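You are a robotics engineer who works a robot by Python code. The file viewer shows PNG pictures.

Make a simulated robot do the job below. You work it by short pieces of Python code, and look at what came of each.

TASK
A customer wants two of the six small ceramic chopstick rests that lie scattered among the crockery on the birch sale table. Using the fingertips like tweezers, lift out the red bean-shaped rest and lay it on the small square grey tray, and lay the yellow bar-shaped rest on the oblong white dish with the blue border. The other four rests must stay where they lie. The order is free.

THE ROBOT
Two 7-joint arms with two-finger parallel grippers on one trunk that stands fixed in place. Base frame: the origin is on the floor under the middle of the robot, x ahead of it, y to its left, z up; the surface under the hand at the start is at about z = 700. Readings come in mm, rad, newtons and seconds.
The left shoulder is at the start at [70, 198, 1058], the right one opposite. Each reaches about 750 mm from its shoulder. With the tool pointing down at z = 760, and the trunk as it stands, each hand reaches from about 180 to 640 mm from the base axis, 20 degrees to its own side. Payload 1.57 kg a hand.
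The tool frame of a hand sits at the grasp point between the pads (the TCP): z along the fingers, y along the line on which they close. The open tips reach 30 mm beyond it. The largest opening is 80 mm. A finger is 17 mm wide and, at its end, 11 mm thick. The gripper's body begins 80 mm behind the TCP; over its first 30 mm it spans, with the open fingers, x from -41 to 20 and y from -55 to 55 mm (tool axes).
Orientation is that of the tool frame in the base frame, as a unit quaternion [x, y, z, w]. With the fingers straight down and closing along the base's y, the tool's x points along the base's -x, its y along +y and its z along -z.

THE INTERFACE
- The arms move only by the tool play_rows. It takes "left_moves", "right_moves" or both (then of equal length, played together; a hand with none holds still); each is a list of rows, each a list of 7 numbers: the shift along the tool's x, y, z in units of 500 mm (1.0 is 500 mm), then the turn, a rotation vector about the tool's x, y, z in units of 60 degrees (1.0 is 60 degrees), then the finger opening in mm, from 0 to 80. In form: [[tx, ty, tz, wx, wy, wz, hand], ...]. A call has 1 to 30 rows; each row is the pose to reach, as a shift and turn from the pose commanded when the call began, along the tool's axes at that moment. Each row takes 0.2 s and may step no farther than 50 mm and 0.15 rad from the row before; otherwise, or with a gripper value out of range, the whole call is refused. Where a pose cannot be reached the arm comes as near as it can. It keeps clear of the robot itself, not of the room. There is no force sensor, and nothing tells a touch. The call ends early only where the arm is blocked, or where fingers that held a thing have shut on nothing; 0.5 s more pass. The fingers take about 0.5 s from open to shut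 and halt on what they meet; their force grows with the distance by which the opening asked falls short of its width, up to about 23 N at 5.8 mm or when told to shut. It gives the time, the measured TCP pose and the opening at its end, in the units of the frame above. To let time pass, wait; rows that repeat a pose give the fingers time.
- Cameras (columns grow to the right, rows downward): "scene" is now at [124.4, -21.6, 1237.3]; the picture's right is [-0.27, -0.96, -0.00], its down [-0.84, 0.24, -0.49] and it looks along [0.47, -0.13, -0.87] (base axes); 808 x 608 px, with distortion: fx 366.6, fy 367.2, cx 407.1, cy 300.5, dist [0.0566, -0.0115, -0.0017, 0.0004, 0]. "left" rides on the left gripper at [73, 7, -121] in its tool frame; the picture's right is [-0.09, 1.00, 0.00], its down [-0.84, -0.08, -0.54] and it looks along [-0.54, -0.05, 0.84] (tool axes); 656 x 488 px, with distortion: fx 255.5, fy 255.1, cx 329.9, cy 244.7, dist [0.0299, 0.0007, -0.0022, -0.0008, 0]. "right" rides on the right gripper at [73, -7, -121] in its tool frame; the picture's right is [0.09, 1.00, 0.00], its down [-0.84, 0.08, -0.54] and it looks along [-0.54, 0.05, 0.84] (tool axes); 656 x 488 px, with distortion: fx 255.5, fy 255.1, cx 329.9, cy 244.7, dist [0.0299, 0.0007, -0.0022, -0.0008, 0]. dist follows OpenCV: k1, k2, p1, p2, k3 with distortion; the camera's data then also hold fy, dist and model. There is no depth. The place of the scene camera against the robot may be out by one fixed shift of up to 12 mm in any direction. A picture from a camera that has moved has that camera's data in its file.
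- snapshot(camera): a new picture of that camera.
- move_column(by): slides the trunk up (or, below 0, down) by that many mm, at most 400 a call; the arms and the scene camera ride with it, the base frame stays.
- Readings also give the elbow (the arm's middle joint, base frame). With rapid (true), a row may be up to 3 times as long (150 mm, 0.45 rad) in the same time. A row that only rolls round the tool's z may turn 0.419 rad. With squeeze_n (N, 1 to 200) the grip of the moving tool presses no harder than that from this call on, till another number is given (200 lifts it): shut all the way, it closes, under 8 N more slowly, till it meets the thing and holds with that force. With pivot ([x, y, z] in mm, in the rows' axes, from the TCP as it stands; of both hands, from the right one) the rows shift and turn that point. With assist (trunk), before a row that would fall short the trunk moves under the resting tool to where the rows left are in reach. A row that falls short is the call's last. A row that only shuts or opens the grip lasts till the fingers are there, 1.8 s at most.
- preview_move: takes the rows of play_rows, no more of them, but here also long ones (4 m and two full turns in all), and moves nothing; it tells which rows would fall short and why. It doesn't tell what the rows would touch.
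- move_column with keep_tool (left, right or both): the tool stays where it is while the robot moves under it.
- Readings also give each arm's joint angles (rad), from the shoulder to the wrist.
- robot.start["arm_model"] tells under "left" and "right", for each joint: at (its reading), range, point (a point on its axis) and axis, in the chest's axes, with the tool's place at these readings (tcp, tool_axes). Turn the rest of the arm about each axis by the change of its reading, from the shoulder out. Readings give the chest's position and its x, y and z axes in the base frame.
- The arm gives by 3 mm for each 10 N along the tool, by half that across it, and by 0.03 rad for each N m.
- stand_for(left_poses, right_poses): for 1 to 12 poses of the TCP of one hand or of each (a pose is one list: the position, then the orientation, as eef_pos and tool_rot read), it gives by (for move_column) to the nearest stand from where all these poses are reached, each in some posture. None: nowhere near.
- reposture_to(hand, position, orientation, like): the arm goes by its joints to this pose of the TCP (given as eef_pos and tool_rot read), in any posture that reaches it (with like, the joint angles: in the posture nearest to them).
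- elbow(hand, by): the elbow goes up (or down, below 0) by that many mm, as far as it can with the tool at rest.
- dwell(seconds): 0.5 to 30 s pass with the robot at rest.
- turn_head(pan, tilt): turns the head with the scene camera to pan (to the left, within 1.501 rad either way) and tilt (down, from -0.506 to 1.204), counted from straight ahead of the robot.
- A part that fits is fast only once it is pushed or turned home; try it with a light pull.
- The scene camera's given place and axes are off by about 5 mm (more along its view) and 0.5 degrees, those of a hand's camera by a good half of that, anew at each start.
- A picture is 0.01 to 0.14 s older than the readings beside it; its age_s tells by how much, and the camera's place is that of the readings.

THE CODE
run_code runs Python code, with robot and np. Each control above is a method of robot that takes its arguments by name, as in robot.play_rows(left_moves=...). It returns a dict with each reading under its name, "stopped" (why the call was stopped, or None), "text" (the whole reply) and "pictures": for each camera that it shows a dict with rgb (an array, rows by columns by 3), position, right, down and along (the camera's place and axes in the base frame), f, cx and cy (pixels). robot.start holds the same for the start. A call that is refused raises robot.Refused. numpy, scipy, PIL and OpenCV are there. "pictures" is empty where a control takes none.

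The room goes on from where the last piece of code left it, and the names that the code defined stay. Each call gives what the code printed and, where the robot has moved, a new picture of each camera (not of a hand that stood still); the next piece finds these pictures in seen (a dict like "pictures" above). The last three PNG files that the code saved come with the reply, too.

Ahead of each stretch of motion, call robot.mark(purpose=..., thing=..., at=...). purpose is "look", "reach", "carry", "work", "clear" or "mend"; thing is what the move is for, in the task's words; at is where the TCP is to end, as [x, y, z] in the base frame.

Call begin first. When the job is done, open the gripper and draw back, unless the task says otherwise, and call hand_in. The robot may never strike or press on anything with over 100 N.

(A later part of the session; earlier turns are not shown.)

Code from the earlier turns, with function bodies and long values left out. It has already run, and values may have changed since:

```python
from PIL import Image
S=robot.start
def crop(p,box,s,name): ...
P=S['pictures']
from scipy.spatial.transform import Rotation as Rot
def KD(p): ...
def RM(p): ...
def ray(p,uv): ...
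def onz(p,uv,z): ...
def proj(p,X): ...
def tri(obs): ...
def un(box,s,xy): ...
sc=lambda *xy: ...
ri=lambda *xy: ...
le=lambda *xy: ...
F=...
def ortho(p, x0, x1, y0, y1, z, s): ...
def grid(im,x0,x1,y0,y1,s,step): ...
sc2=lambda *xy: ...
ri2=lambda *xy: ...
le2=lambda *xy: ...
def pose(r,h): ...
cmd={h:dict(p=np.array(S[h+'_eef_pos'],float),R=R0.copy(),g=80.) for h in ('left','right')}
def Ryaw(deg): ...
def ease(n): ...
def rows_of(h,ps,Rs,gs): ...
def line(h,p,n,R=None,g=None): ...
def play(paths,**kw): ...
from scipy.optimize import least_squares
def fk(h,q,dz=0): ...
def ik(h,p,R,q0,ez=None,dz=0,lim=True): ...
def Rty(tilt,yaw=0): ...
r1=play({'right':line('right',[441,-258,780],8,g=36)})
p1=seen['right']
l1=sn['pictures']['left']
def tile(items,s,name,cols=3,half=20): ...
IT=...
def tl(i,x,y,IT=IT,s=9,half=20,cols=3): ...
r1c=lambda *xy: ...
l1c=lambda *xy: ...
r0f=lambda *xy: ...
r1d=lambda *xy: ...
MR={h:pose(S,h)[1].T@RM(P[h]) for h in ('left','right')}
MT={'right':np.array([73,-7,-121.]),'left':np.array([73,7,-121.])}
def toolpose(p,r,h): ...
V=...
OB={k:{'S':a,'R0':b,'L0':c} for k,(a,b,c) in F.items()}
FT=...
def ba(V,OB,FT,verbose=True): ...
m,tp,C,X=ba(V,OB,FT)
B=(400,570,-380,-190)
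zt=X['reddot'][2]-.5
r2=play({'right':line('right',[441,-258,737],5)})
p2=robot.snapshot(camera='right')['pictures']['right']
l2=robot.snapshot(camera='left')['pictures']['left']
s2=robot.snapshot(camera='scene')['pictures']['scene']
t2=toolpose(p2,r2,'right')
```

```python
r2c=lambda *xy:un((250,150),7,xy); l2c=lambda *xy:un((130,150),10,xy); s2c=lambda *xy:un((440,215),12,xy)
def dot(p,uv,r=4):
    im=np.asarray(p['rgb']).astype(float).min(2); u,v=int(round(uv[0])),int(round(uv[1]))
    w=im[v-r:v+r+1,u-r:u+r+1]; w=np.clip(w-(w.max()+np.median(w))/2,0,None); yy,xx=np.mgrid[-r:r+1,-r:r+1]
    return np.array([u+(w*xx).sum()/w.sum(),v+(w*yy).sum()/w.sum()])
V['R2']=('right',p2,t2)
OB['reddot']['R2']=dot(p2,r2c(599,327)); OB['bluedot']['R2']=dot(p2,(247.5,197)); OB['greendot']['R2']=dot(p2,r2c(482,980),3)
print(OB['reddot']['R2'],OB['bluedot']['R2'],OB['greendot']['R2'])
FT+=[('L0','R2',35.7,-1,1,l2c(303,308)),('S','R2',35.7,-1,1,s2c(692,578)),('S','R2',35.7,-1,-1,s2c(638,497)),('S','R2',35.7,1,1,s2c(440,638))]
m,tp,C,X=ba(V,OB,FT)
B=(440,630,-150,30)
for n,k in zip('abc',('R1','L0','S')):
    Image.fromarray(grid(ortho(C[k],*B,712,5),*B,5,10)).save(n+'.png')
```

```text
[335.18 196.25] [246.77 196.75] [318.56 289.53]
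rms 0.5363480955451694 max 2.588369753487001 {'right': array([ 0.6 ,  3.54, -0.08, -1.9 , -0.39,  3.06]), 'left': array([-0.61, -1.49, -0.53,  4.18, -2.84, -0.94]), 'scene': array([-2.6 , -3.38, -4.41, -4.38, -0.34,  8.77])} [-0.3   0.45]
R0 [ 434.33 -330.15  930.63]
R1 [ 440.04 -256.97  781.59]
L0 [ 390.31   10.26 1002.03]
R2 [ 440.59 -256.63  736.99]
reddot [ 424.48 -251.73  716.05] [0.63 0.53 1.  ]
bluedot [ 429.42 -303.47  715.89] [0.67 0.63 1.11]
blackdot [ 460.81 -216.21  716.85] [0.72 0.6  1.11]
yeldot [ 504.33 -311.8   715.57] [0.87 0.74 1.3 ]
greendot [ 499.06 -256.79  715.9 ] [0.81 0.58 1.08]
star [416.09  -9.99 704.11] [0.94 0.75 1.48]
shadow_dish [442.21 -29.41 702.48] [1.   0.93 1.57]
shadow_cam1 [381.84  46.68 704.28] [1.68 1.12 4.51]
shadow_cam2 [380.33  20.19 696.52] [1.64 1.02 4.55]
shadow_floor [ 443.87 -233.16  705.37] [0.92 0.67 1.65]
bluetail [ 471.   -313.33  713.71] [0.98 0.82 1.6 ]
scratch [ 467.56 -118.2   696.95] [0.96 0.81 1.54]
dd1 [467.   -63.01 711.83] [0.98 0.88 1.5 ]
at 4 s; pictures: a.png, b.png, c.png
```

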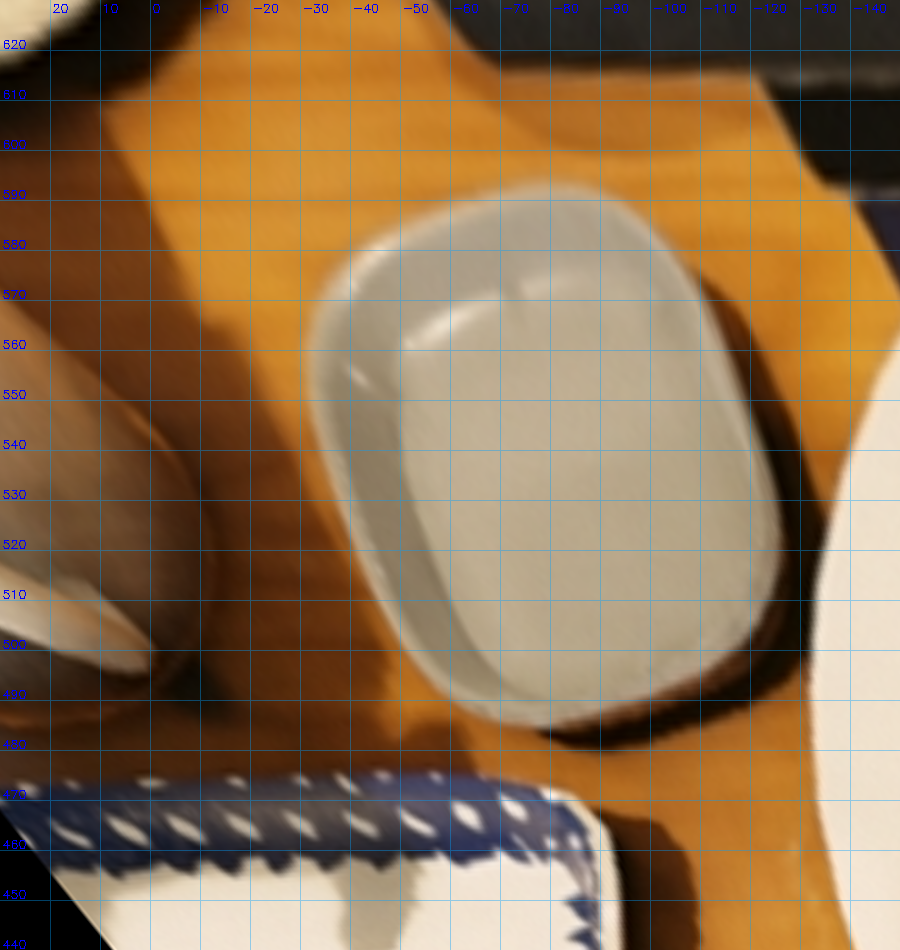

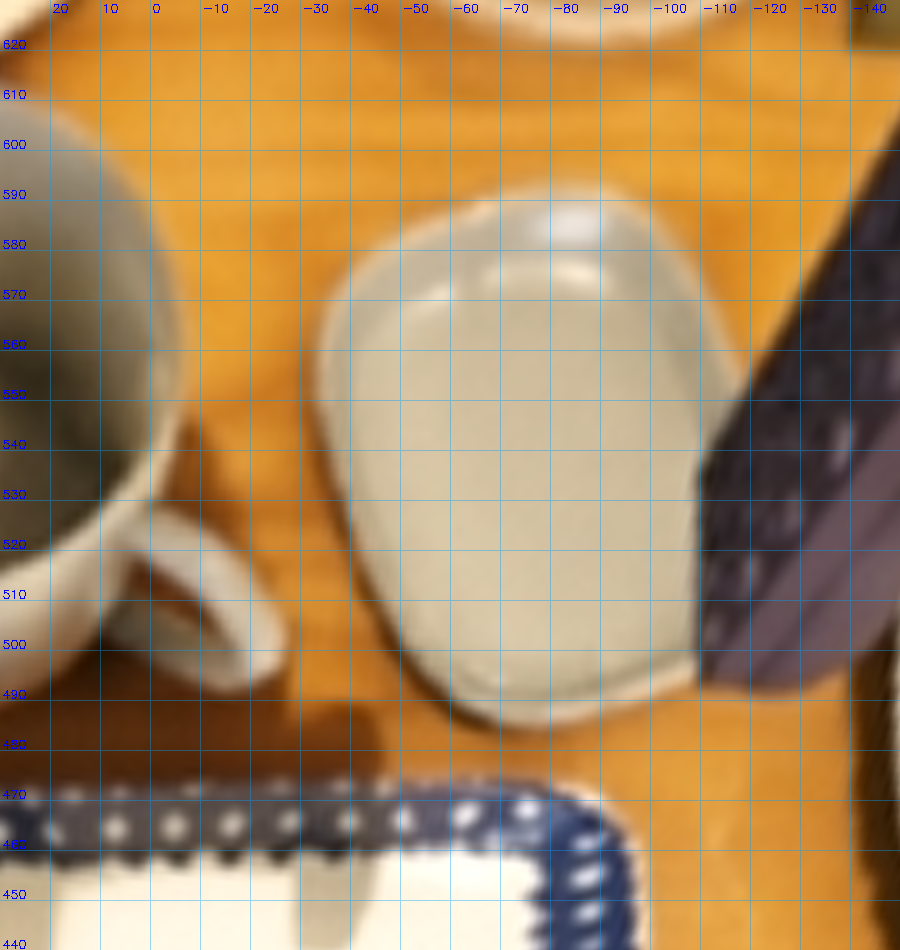

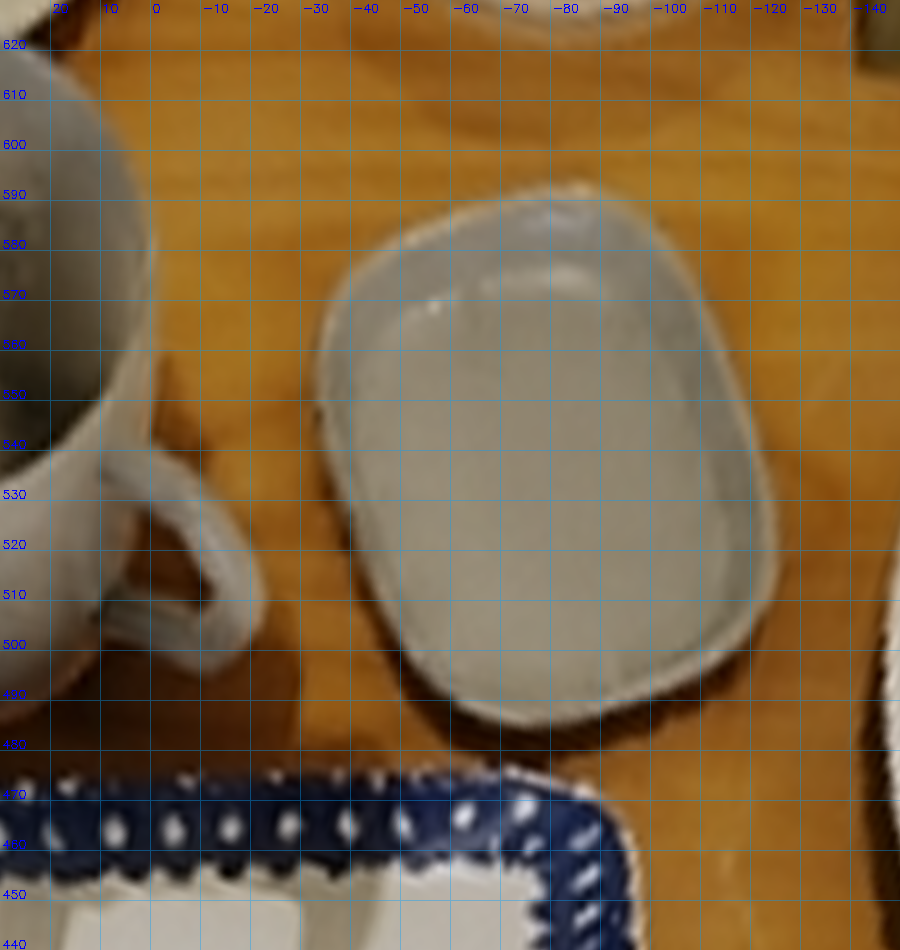

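```python
def hold(h,g,n=1):
    c=cmd[h]; return [c['p'].copy()]*n,[c['R'].copy()]*n,[float(g)]*n
def arc(h,p,n,z1,z2,R=None,g=None,turn=(.15,.9)):
    # rise, cross and come down on one smooth curve
    c=cmd[h]; p=np.array(p,float); R=c['R'] if R is None else R; g=c['g'] if g is None else g
    a=c['p']; cp=np.array([a,[a[0],a[1],z1],[a[0],a[1],z1],[p[0],p[1],z2],[p[0],p[1],z2],p])
    from math import comb
    u=np.linspace(0,1,400)[:,None]; cv=sum(comb(5,i)*u**i*(1-u)**(5-i)*cp[i] for i in range(6))
    L=np.r_[0,np.cumsum(np.linalg.norm(np.diff(cv,axis=0),axis=1))]; L/=L[-1]; s=ease(n)
    ps=[np.array([np.interp(x,L,cv[:,k]) for k in range(3)]) for x in s]
    w=np.clip((s-turn[0])/(turn[1]-turn[0]),0,1); rv=Rot.from_matrix(c['R'].T@R).as_rotvec()
    return ps,[c['R']@Rot.from_rotvec(rv*x).as_matrix() for x in w],[c['g']+(g-c['g'])*x for x in w]
pa=arc('right',[539,-80,757],13,790,790,R=Rty(0,17))
print(np.array(pa[0])); pv=robot.preview_move(right_moves=rows_of('right',*pa))['text']; print(pv)
r3=play({'right':hold('right',0)},squeeze_n=8)
p3=robot.snapshot(camera='right')['pictures']['right']; crop(p3,(250,150,400,290),6,'a.png')
if 13<r3['right_finger_gap']<21 and pv.startswith('every'):
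    robot.mark(purpose='carry',thing='red bean-shaped rest',at=[539,-80,734])
    r4=play({'right':arc('right',[539,-80,757],13,790,790,R=Rty(0,17))})
    p4=robot.snapshot(camera='right')['pictures']['right']; l4=robot.snapshot(camera='left')['pictures']['left']; s4=robot.snapshot(camera='scene')['pictures']['scene']
    t4=toolpose(p4,r4,'right')
    crop(p4,(250,130,410,290),6,'b.png'); crop(l4,(245,185,335,275),11,'c.png')
```

```text
[[ 441.   -257.99  741.2 ]
 [ 441.29 -257.48  752.86]
 [ 444.59 -251.47  768.95]
 [ 454.09 -234.22  779.45]
 [ 466.39 -211.89  784.32]
 [ 479.85 -187.43  786.62]
 [ 493.69 -162.29  787.39]
 [ 507.2  -137.75  786.95]
 [ 519.7  -115.05  785.17]
 [ 530.41  -95.59  781.27]
 [ 537.66  -82.44  772.39]
 [ 538.98  -80.03  761.2 ]
 [ 539.    -80.    757.  ]]
every row is in reach
right cmd [ 441. -258.  737.] got [441.6, -256.0, 737.7] [0.0, 1.0, 0.002, -0.001] gap 19.9 q [0.906, 1.045, -1.044, 1.55, -1.881, 1.496, -2.714] elbow [192.8, -404.0, 980.1]
t 5.9 stopped None chest [2.3, -0.6, 1058.0] []
right cmd [539. -80. 757.] got [492.3, -162.5, 790.6] [-0.079, 0.997, -0.001, -0.001] gap 0.0 q [1.129, 0.689, -1.077, 1.349, -1.948, 1.682, -2.745] elbow [263.4, -336.8, 982.2]
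t 8.2 stopped stopped in row 7 (right hand): the held thing left the tool; the commanded pose is now the measured one chest [2.6, -0.2, 1056.1] []
right read [ 492.3 -162.5  790.6] from cam [ 490.99 -163.27  788.29] [0.79 1.8  1.24]
at 8 s; pictures: scene, right, a.png, b.png, c.png
```

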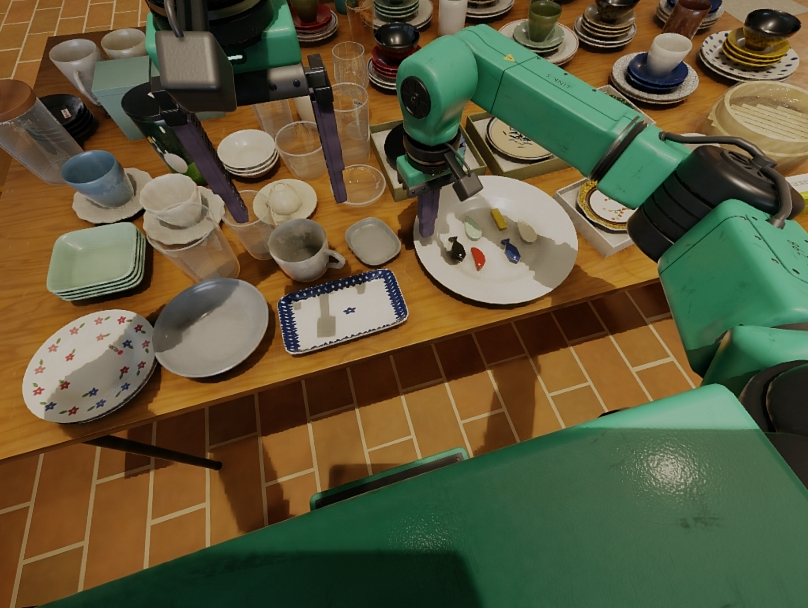

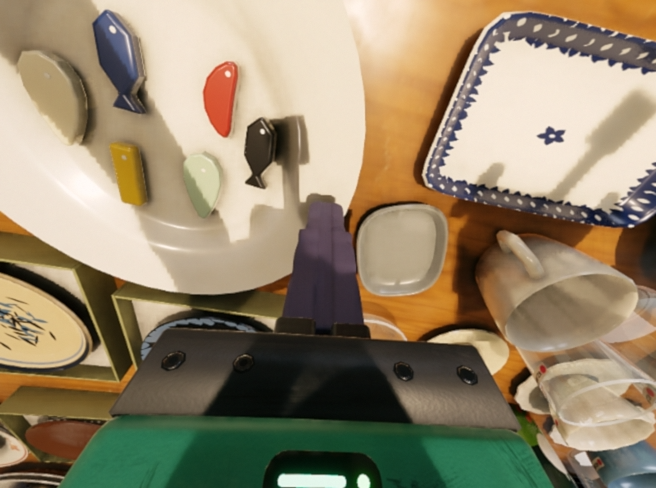

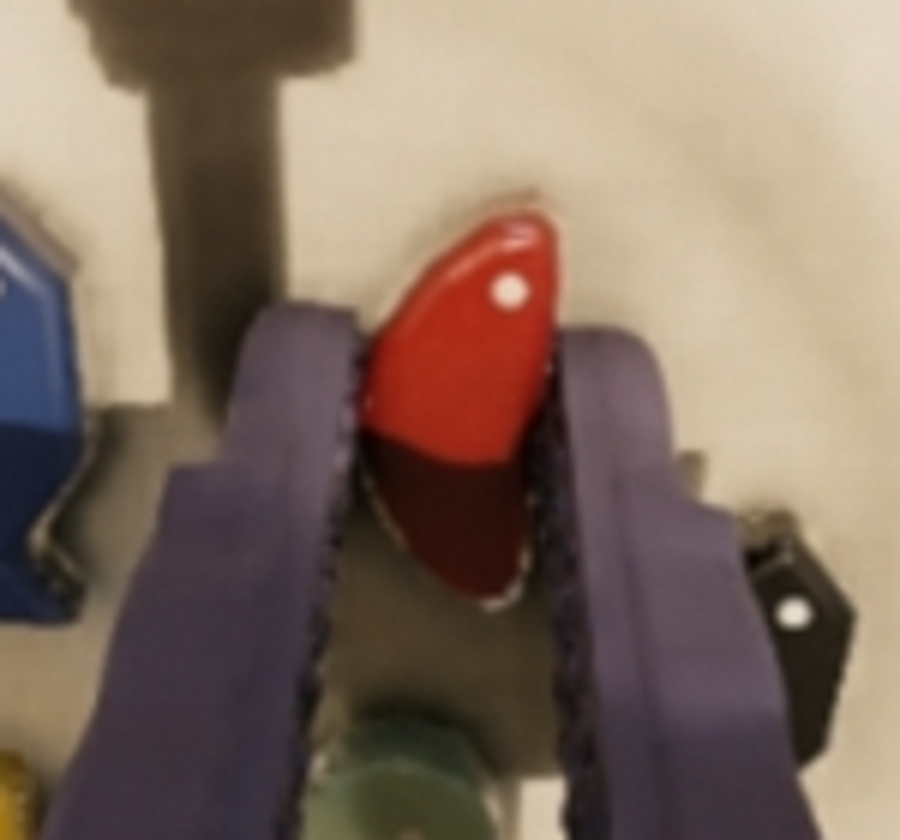

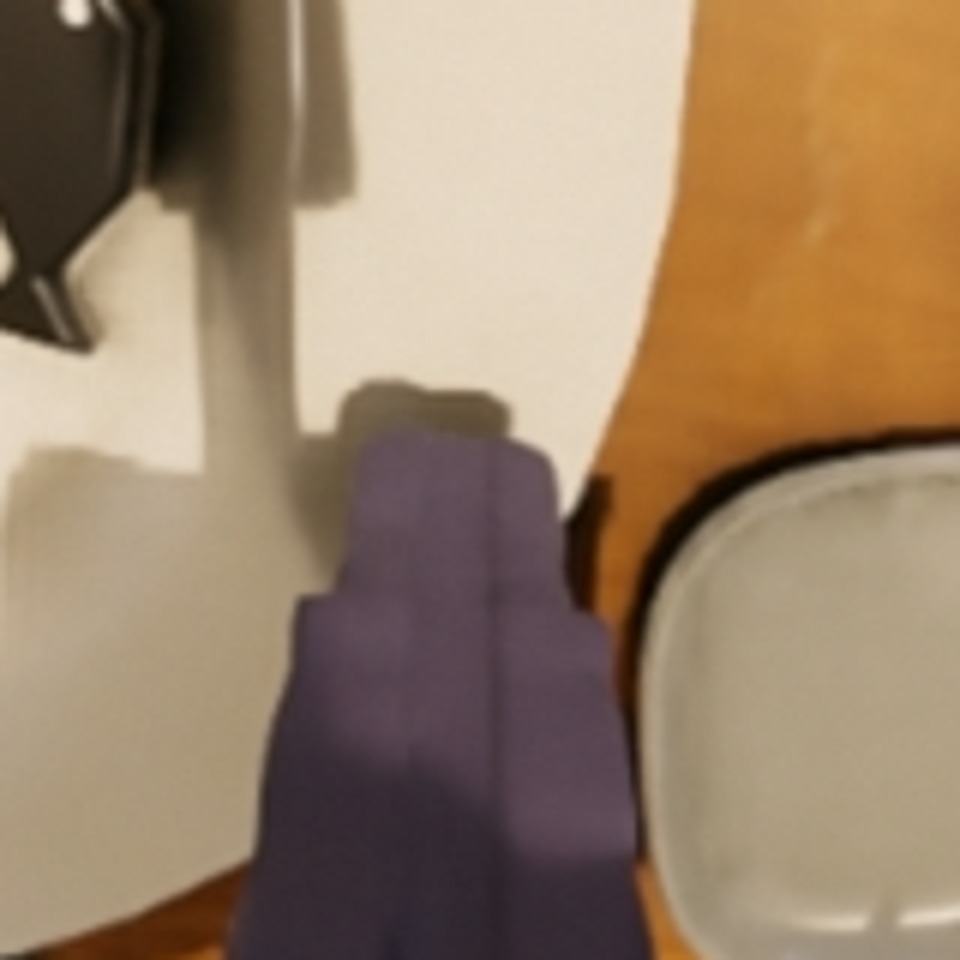

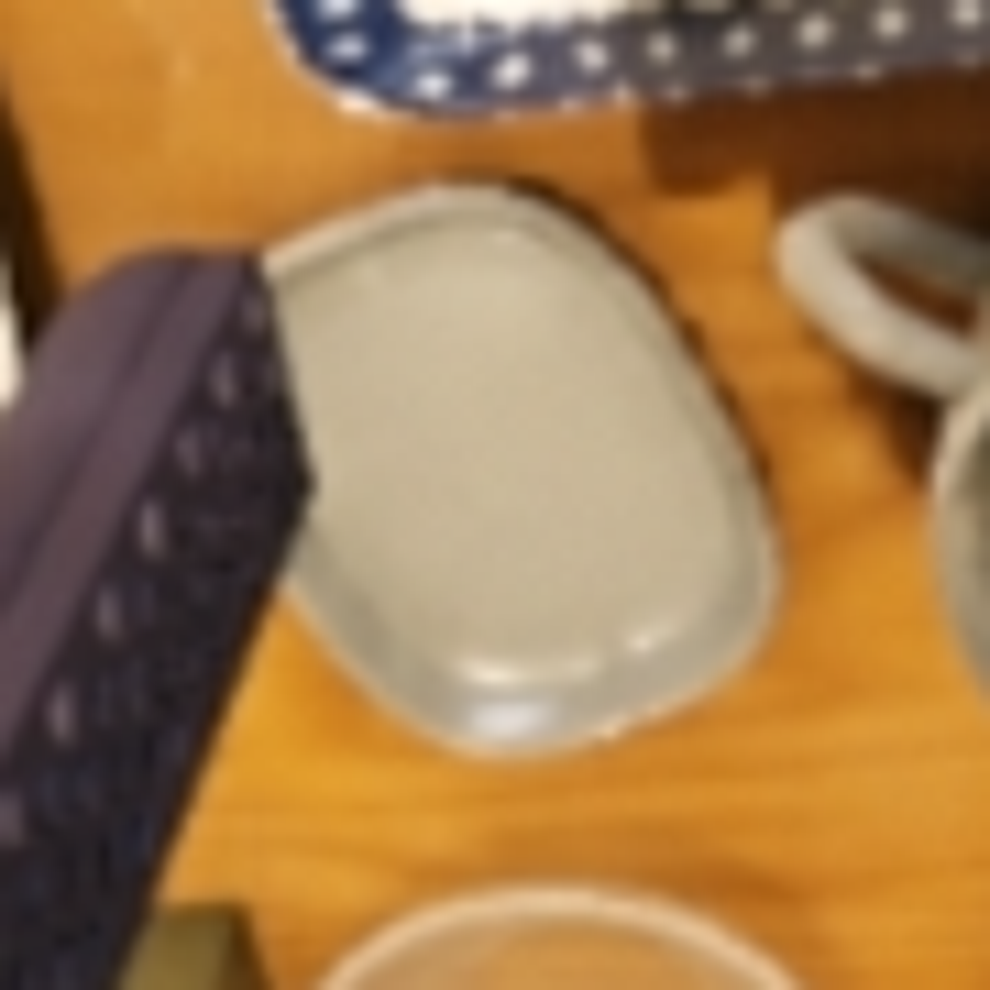

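```python
print(r3['text']);print(r4['text'])
crop(p4,(10,0,300,230),4,'a.png')
a=Image.fromarray(p2['rgb'].astype(np.uint8)).crop((290,175,365,260)).resize((750,850),Image.LANCZOS)
b=Image.fromarray(p3['rgb'].astype(np.uint8)).crop((290,175,365,260)).resize((750,850),Image.LANCZOS)
o=Image.new('RGB',(1500,850));o.paste(a,(0,0));o.paste(b,(750,0))
o=Image.fromarray((255*(np.asarray(o)/255.)**.65).astype(np.uint8));o.save('b.png')
crop(p4,(185,50,295,150),10,'c.png')
```

```text
time: 5.9
left_eef_pos: [392.2, 11.1, 1003.0]
left_tool_rot: [0.0, 1.0, 0.001, -0.001]
left_finger_gap: 79.9
left_joint angles: [1.833, 0.4, -1.389, 1.48, -1.349, 1.869, -2.005]
left_elbow: [302.1, 268.2, 1124.3]
right_eef_pos: [441.6, -256.0, 737.7]
right_tool_rot: [0.0, 1.0, 0.002, -0.001]
right_finger_gap: 19.9
right_joint angles: [0.906, 1.045, -1.044, 1.55, -1.881, 1.496, -2.714]
right_elbow: [192.8, -404.0, 980.1]
right joints allow a turn about the tool's z of: [6.109, -0.175]
trunk travel left (down, up): [-631.0, 309.0]
chest position: [2.3, -0.6, 1058.0]
chest axes: [[1.0, 0.0, -0.0027], [0.0, 1.0, 0.0009], [0.0027, -0.0009, 1.0]]
head pan, tilt: [-0.278, 1.054]
time: 8.2
left_eef_pos: [391.2, 12.4, 1002.7]
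left_tool_rot: [0.0, 1.0, 0.001, -0.001]
left_finger_gap: 79.9
left_joint angles: [1.833, 0.4, -1.389, 1.482, -1.349, 1.869, -2.004]
left_elbow: [302.1, 268.2, 1124.3]
right_eef_pos: [492.3, -162.5, 790.6]
right_tool_rot: [-0.079, 0.997, -0.001, -0.001]
right_finger_gap: 0.0
right_joint angles: [1.129, 0.689, -1.077, 1.349, -1.948, 1.682, -2.745]
right_elbow: [263.4, -336.8, 982.2]
right joints allow a turn about the tool's z of: [5.934, -0.175]
trunk travel left (down, up): [-631.0, 309.0]
chest position: [2.6, -0.2, 1056.1]
chest axes: [[1.0, 0.0001, -0.0033], [-0.0001, 1.0, 0.0002], [0.0033, -0.0002, 1.0]]
head pan, tilt: [-0.278, 1.054]
stopped in row 7 (right hand): the held thing left the tool; the commanded pose is now the measured one
at 8 s; pictures: a.png, b.png, c.png
```

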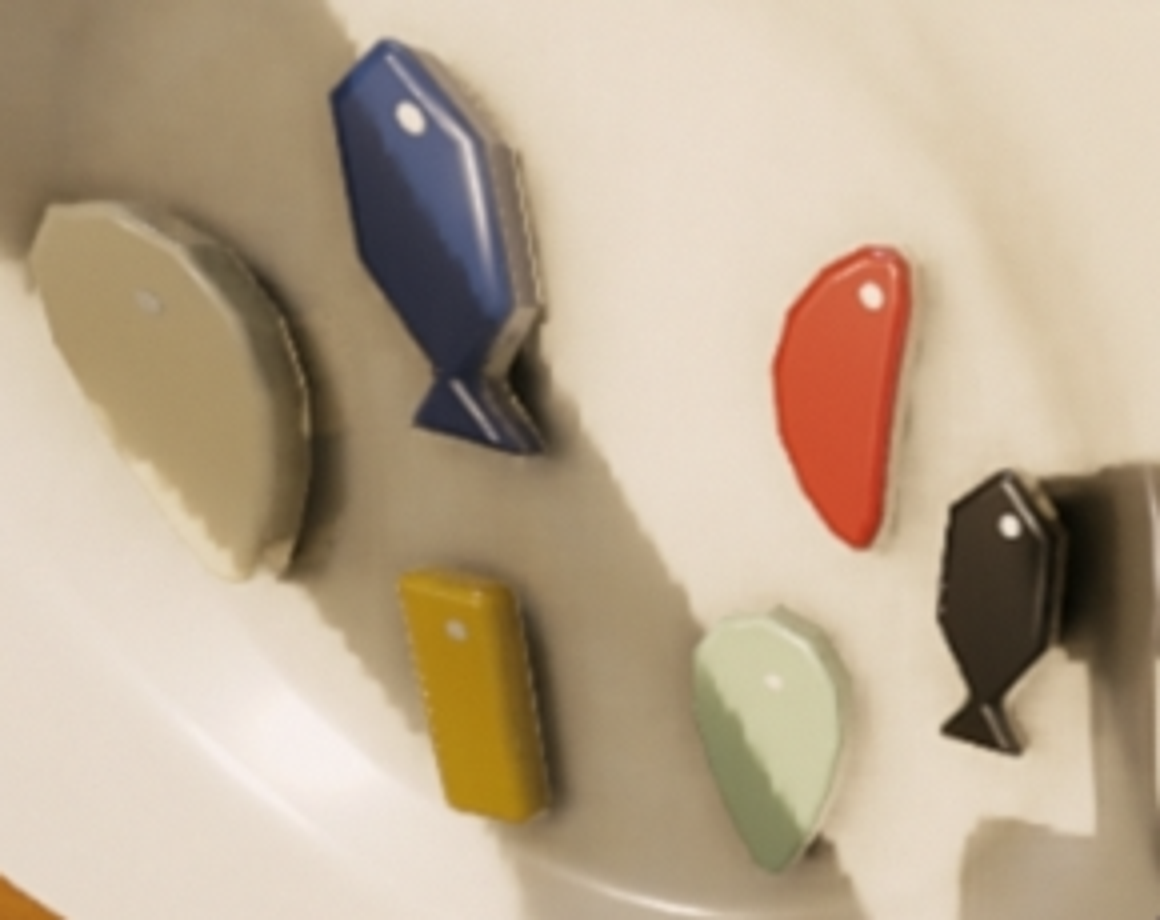

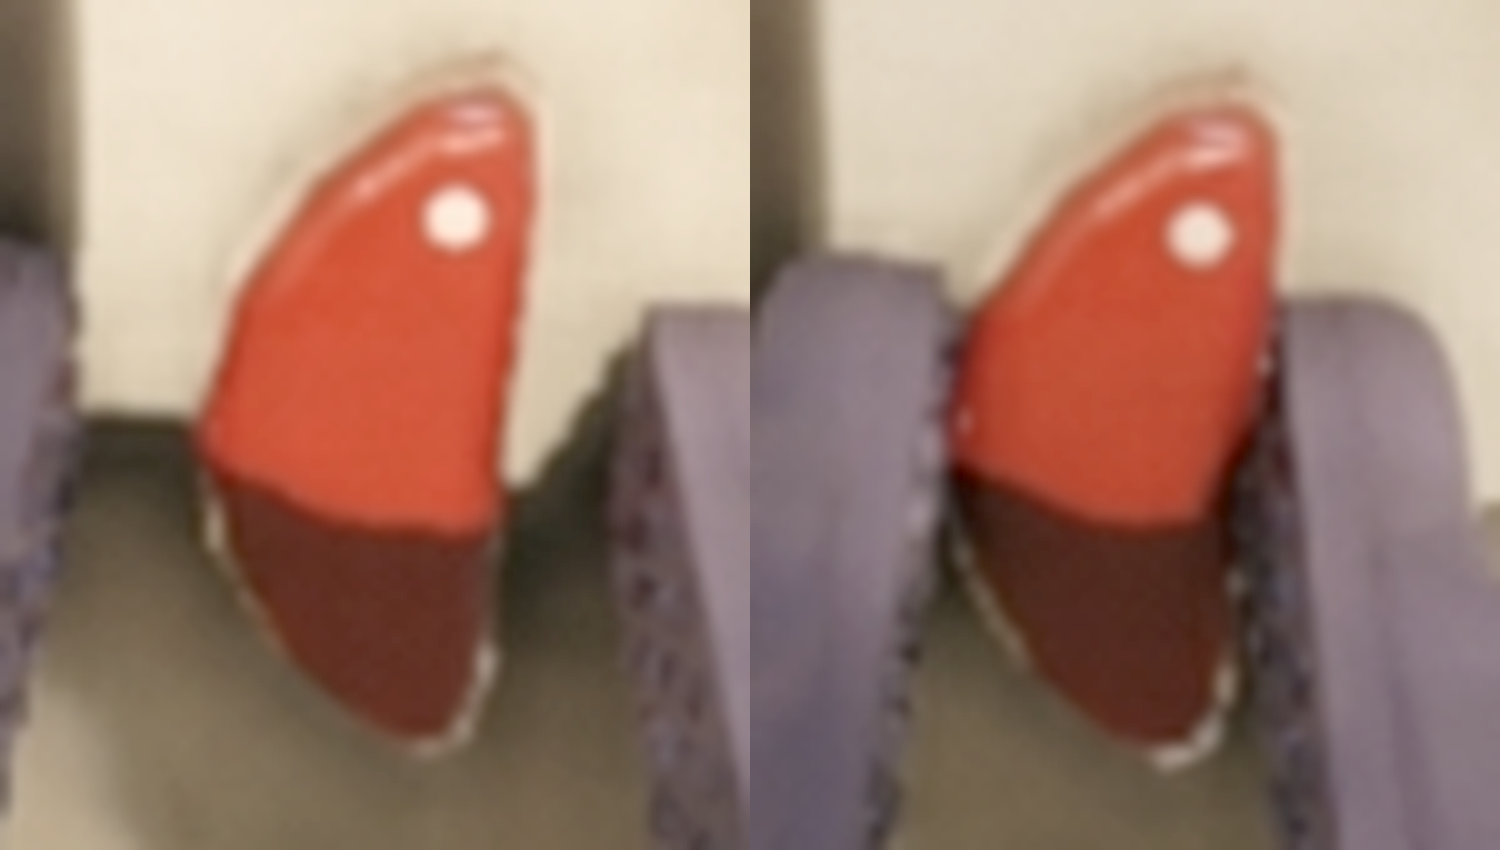

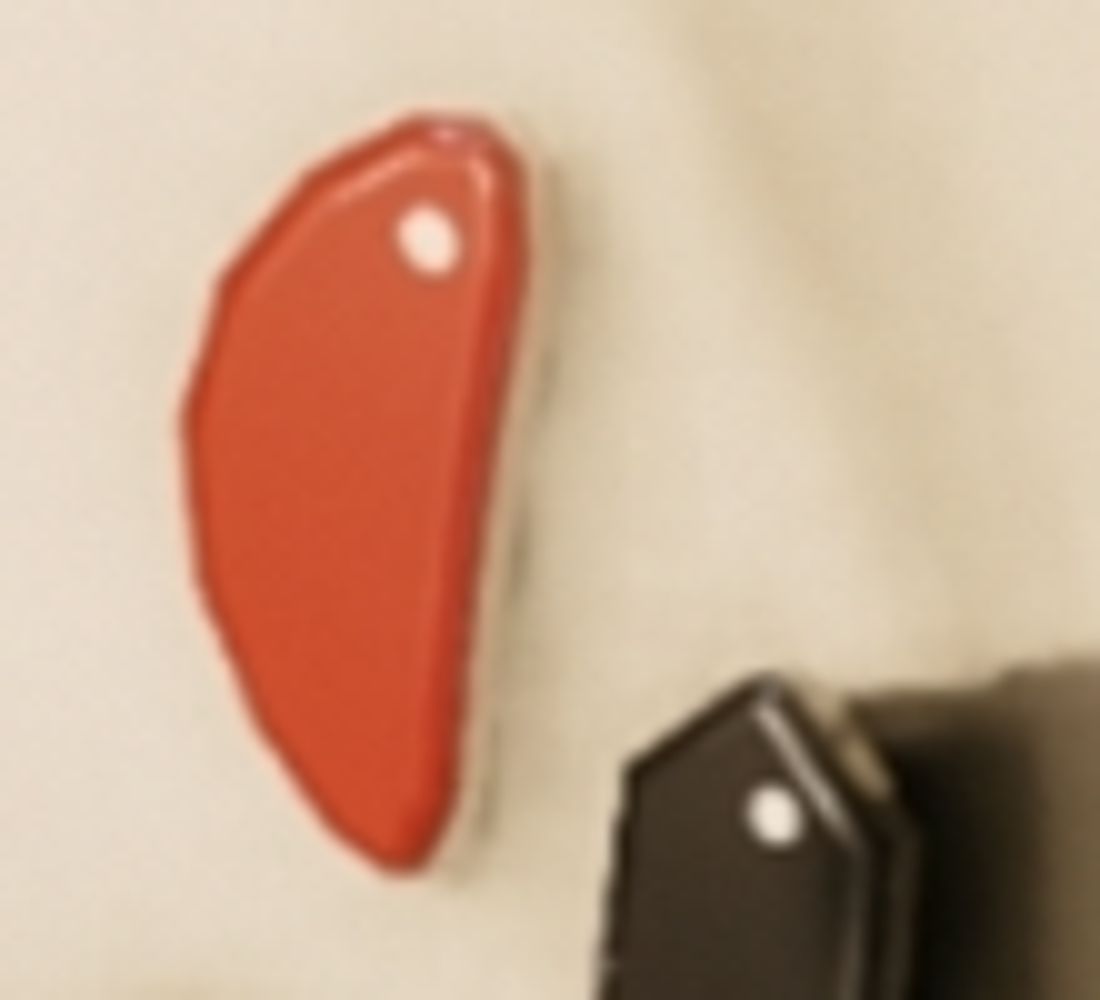

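```python
r4c=lambda *xy:un((10,0),4,xy); r4d=lambda *xy:un((250,130),6,xy)
V['R4']=('right',p4,t4)
OB['bluedot']['R4']=dot(p4,r4c(410,117),5);OB['blackdot']['R4']=dot(p4,r4c(1009,525),3);OB['yeldot']['R4']=dot(p4,r4c(456,629));OB['greendot']['R4']=dot(p4,r4c(773,681))
OB['star']['R4']=dot(p4,(551,135),2); OB['scratch']['R4']=r4d(815,232)
OB['blackdot']['R2']=dot(p3,un((250,150),6,(793,612)))
OB['bluetail']['R4']=r4c(414,423)
OB['redbar']={'R4':dot(p4,r4c(871,295),4),'L0':dot(l4,proj(C['L0'],[432,-240,716])[0],2)}
print(OB['redbar'],OB['star'])
del OB['redbar']
m,tp,C,X=ba(V,OB,FT)
B=(400,570,-380,-190)
Image.fromarray(grid(ortho(C['R4'],*B,713,6),*B,6,10)).save('a.png')
Image.fromarray(grid(ortho({**C['L0'],'rgb':l4['rgb']},*B,713,6),*B,6,10)).save('b.png')
Image.fromarray(grid(ortho({**C['R2'],'rgb':p3['rgb']},*B,713,6),*B,6,10)).save('c.png')
```

```text
{'R4': array([227.4 ,  73.45]), 'L0': array([178.05, 180.62])} {'S': array([348.92, 310.08]), 'R0': array([576.67, 151.67]), 'L0': array([319.75, 155.75]), 'R1': array([646.78, 180.89]), 'R4': array([551.58, 135.53])}
rms 0.5252122613711253 max 2.5923580816873466 {'right': array([ 0.72,  3.53, -0.2 , -2.2 , -0.45,  3.29]), 'left': array([-0.52, -1.52, -0.61,  3.93, -2.62, -0.91]), 'scene': array([-2.84, -3.45, -4.38, -4.02, -0.72,  8.86])} [-0.3   0.47]
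R0 [ 434.37 -330.2   930.63]
R1 [ 440.12 -256.9   781.58]
L0 [ 390.32   10.3  1002.05]
R2 [ 440.58 -256.52  737.19]
R4 [ 491.54 -163.01  789.3 ]
reddot [ 424.55 -251.64  716.03] [0.58 0.47 0.95]
bluedot [ 429.48 -303.47  715.89] [0.59 0.55 0.93]
blackdot [ 460.96 -216.3   716.54] [0.59 0.46 0.95]
yeldot [ 504.46 -311.82  715.51] [0.71 0.67 1.05]
greendot [ 499.31 -256.72  715.89] [0.66 0.49 0.95]
star [416.12  -9.93 704.2 ] [0.81 0.69 1.32]
shadow_dish [442.28 -29.31 702.55] [0.89 0.89 1.45]
shadow_cam1 [381.9   46.79 704.29] [1.62 1.08 4.48]
shadow_cam2 [380.4   20.29 696.52] [1.59 0.99 4.52]
shadow_floor [ 443.96 -233.1   705.37] [0.87 0.62 1.61]
bluetail [ 471.24 -313.37  713.39] [0.72 0.73 1.19]
scratch [ 468.04 -118.03  696.83] [0.84 0.7  1.45]
dd1 [467.08 -62.91 711.91] [0.88 0.84 1.39]
at 8 s; pictures: a.png, b.png, c.png
```

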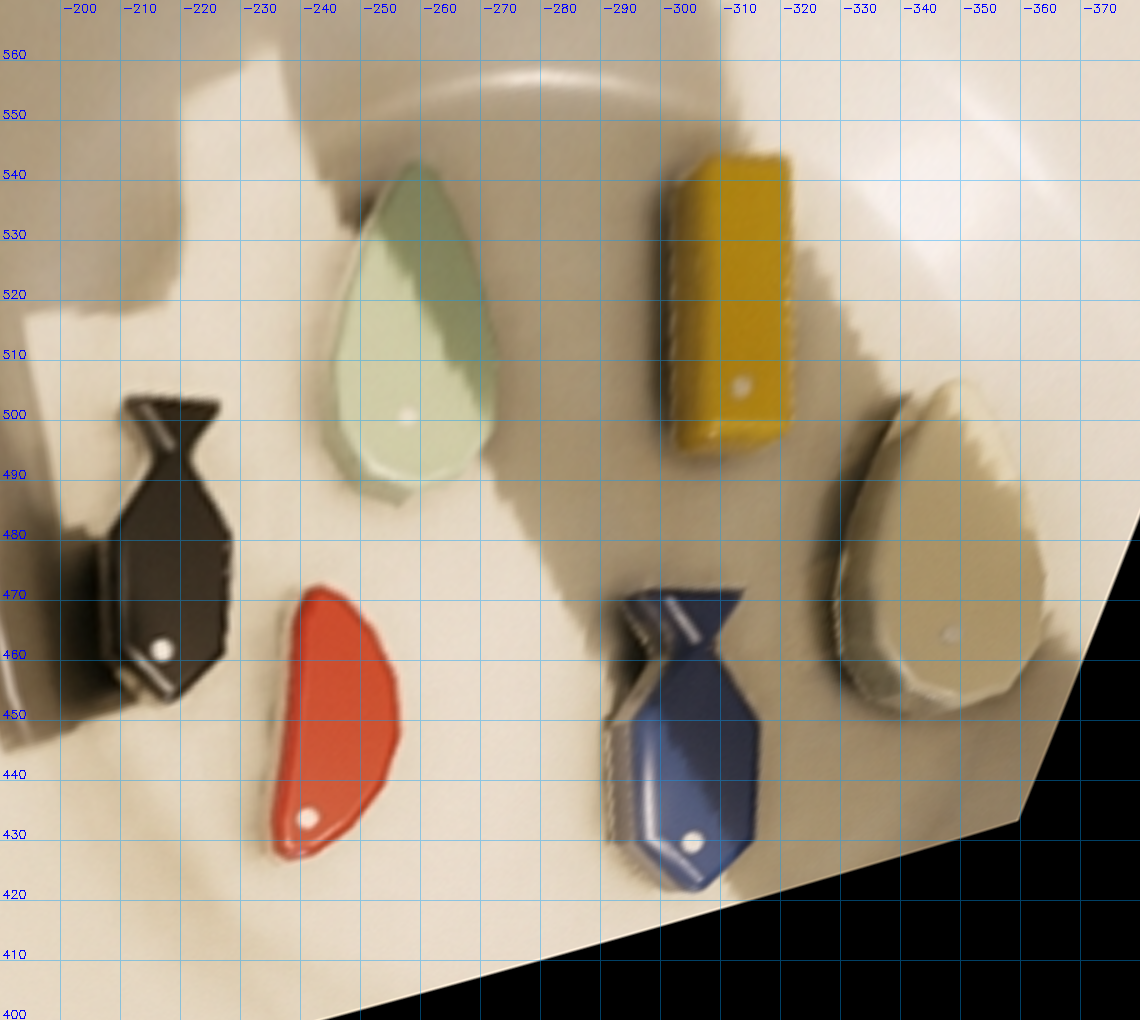

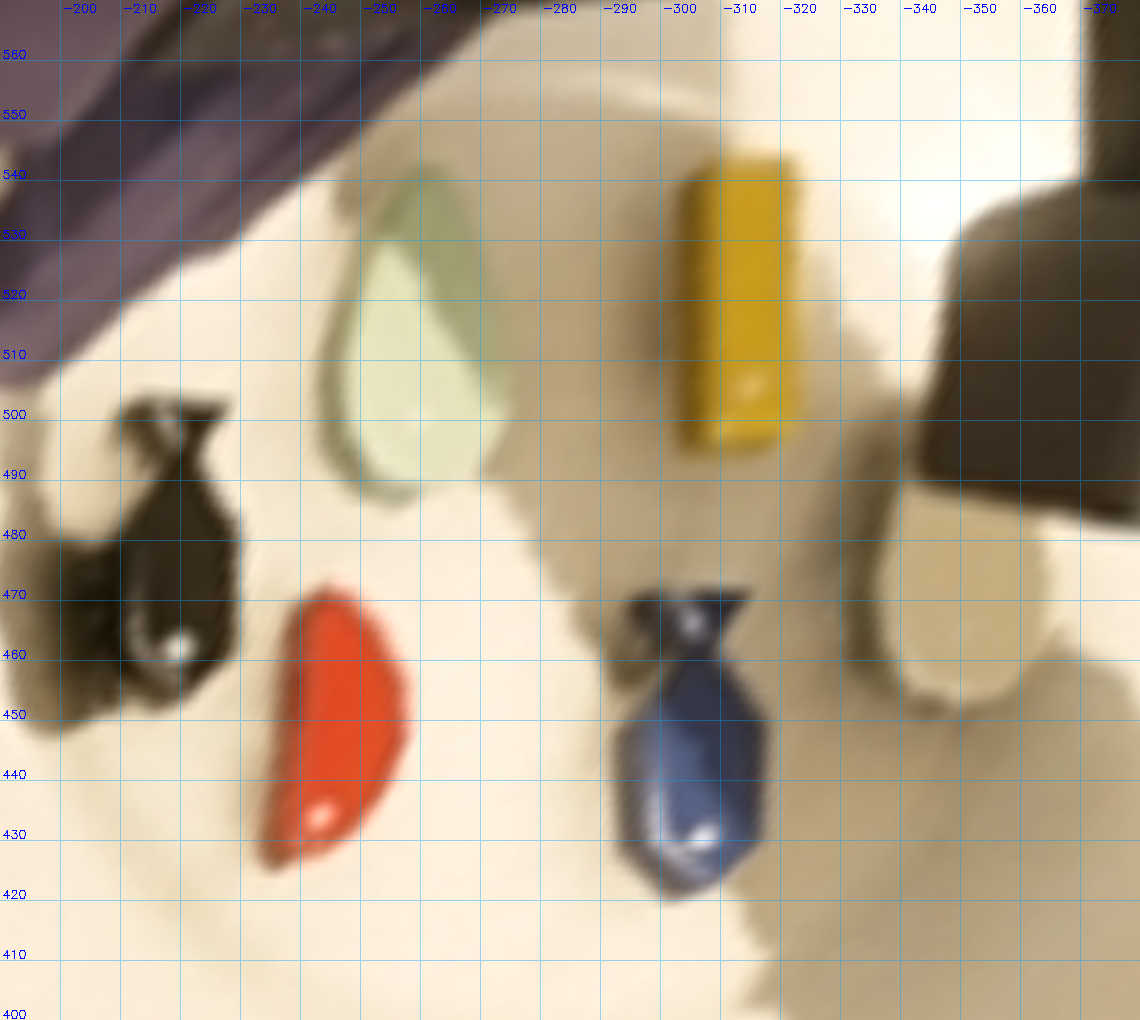

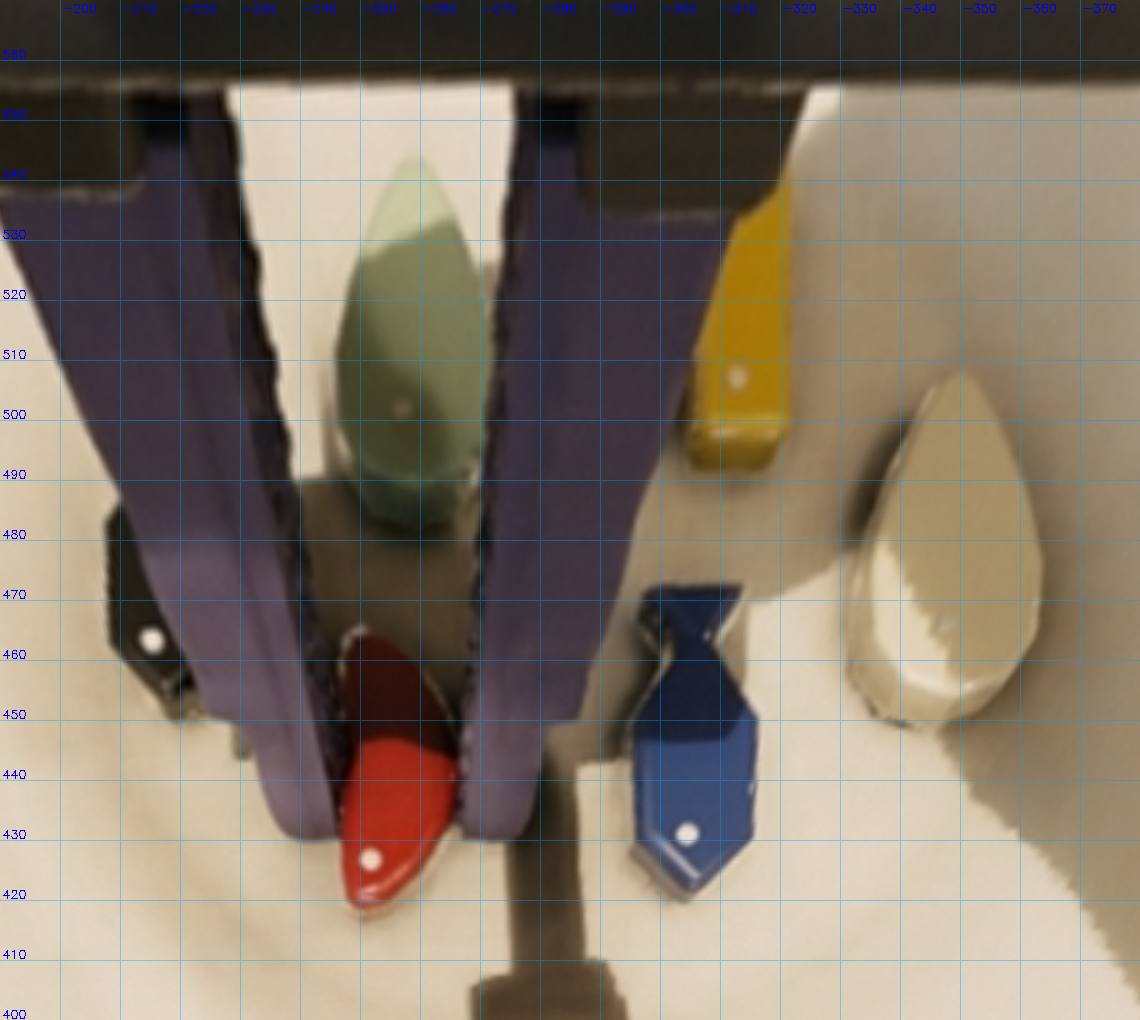

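```python
cmd['right']=dict(p=tp['R4'][0].copy(),R=tp['R4'][1].copy(),g=0.)
print(Rot.from_matrix(cmd['right']['R']).as_quat().round(4).tolist())
robot.mark(purpose='mend',thing='red bean-shaped rest',at=[447,-248,736])
pa=arc('right',[447,-248,753],8,790,778,R=Rty(0,-4),g=27,turn=(0,.85))
pa=(pa[0],pa[1],[27.]*8)
print(np.array(pa[0]))
r5=play({'right':pa},squeeze_n=16)
def snaps(): return [robot.snapshot(camera=c)['pictures'][c] for c in ('right','left','scene')]
p5,l5,s5=snaps(); t5=toolpose(p5,r5,'right')
crop(p5,(230,160,410,310),6,'a.png'); crop(l5,(130,150,230,240),10,'b.png')
```

```text
[-0.0784, 0.9969, -0.0012, -0.0015]
[[ 489.35 -167.19  789.16]
 [ 483.49 -178.37  787.65]
 [ 475.22 -194.15  785.2 ]
 [ 465.78 -212.17  781.87]
 [ 456.45 -229.96  777.29]
 [ 449.03 -244.13  769.44]
 [ 447.03 -247.94  757.82]
 [ 447.   -248.    753.  ]]
right cmd [ 447. -248.  753.] got [446.8, -250.4, 754.2] [0.034, 0.999, 0.002, 0.001] gap 27.3 q [0.944, 1.026, -1.04, 1.553, -1.88, 1.538, -2.628] elbow [202.7, -398.3, 980.3]
t 10.2 stopped None chest [3.6, -1.4, 1057.7] []
right read [ 446.8 -250.4  754.2] from cam [ 445.84 -249.08  752.39] [ 1.9   0.82 -3.38]
at 10 s; pictures: scene, right, a.png, b.png
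```

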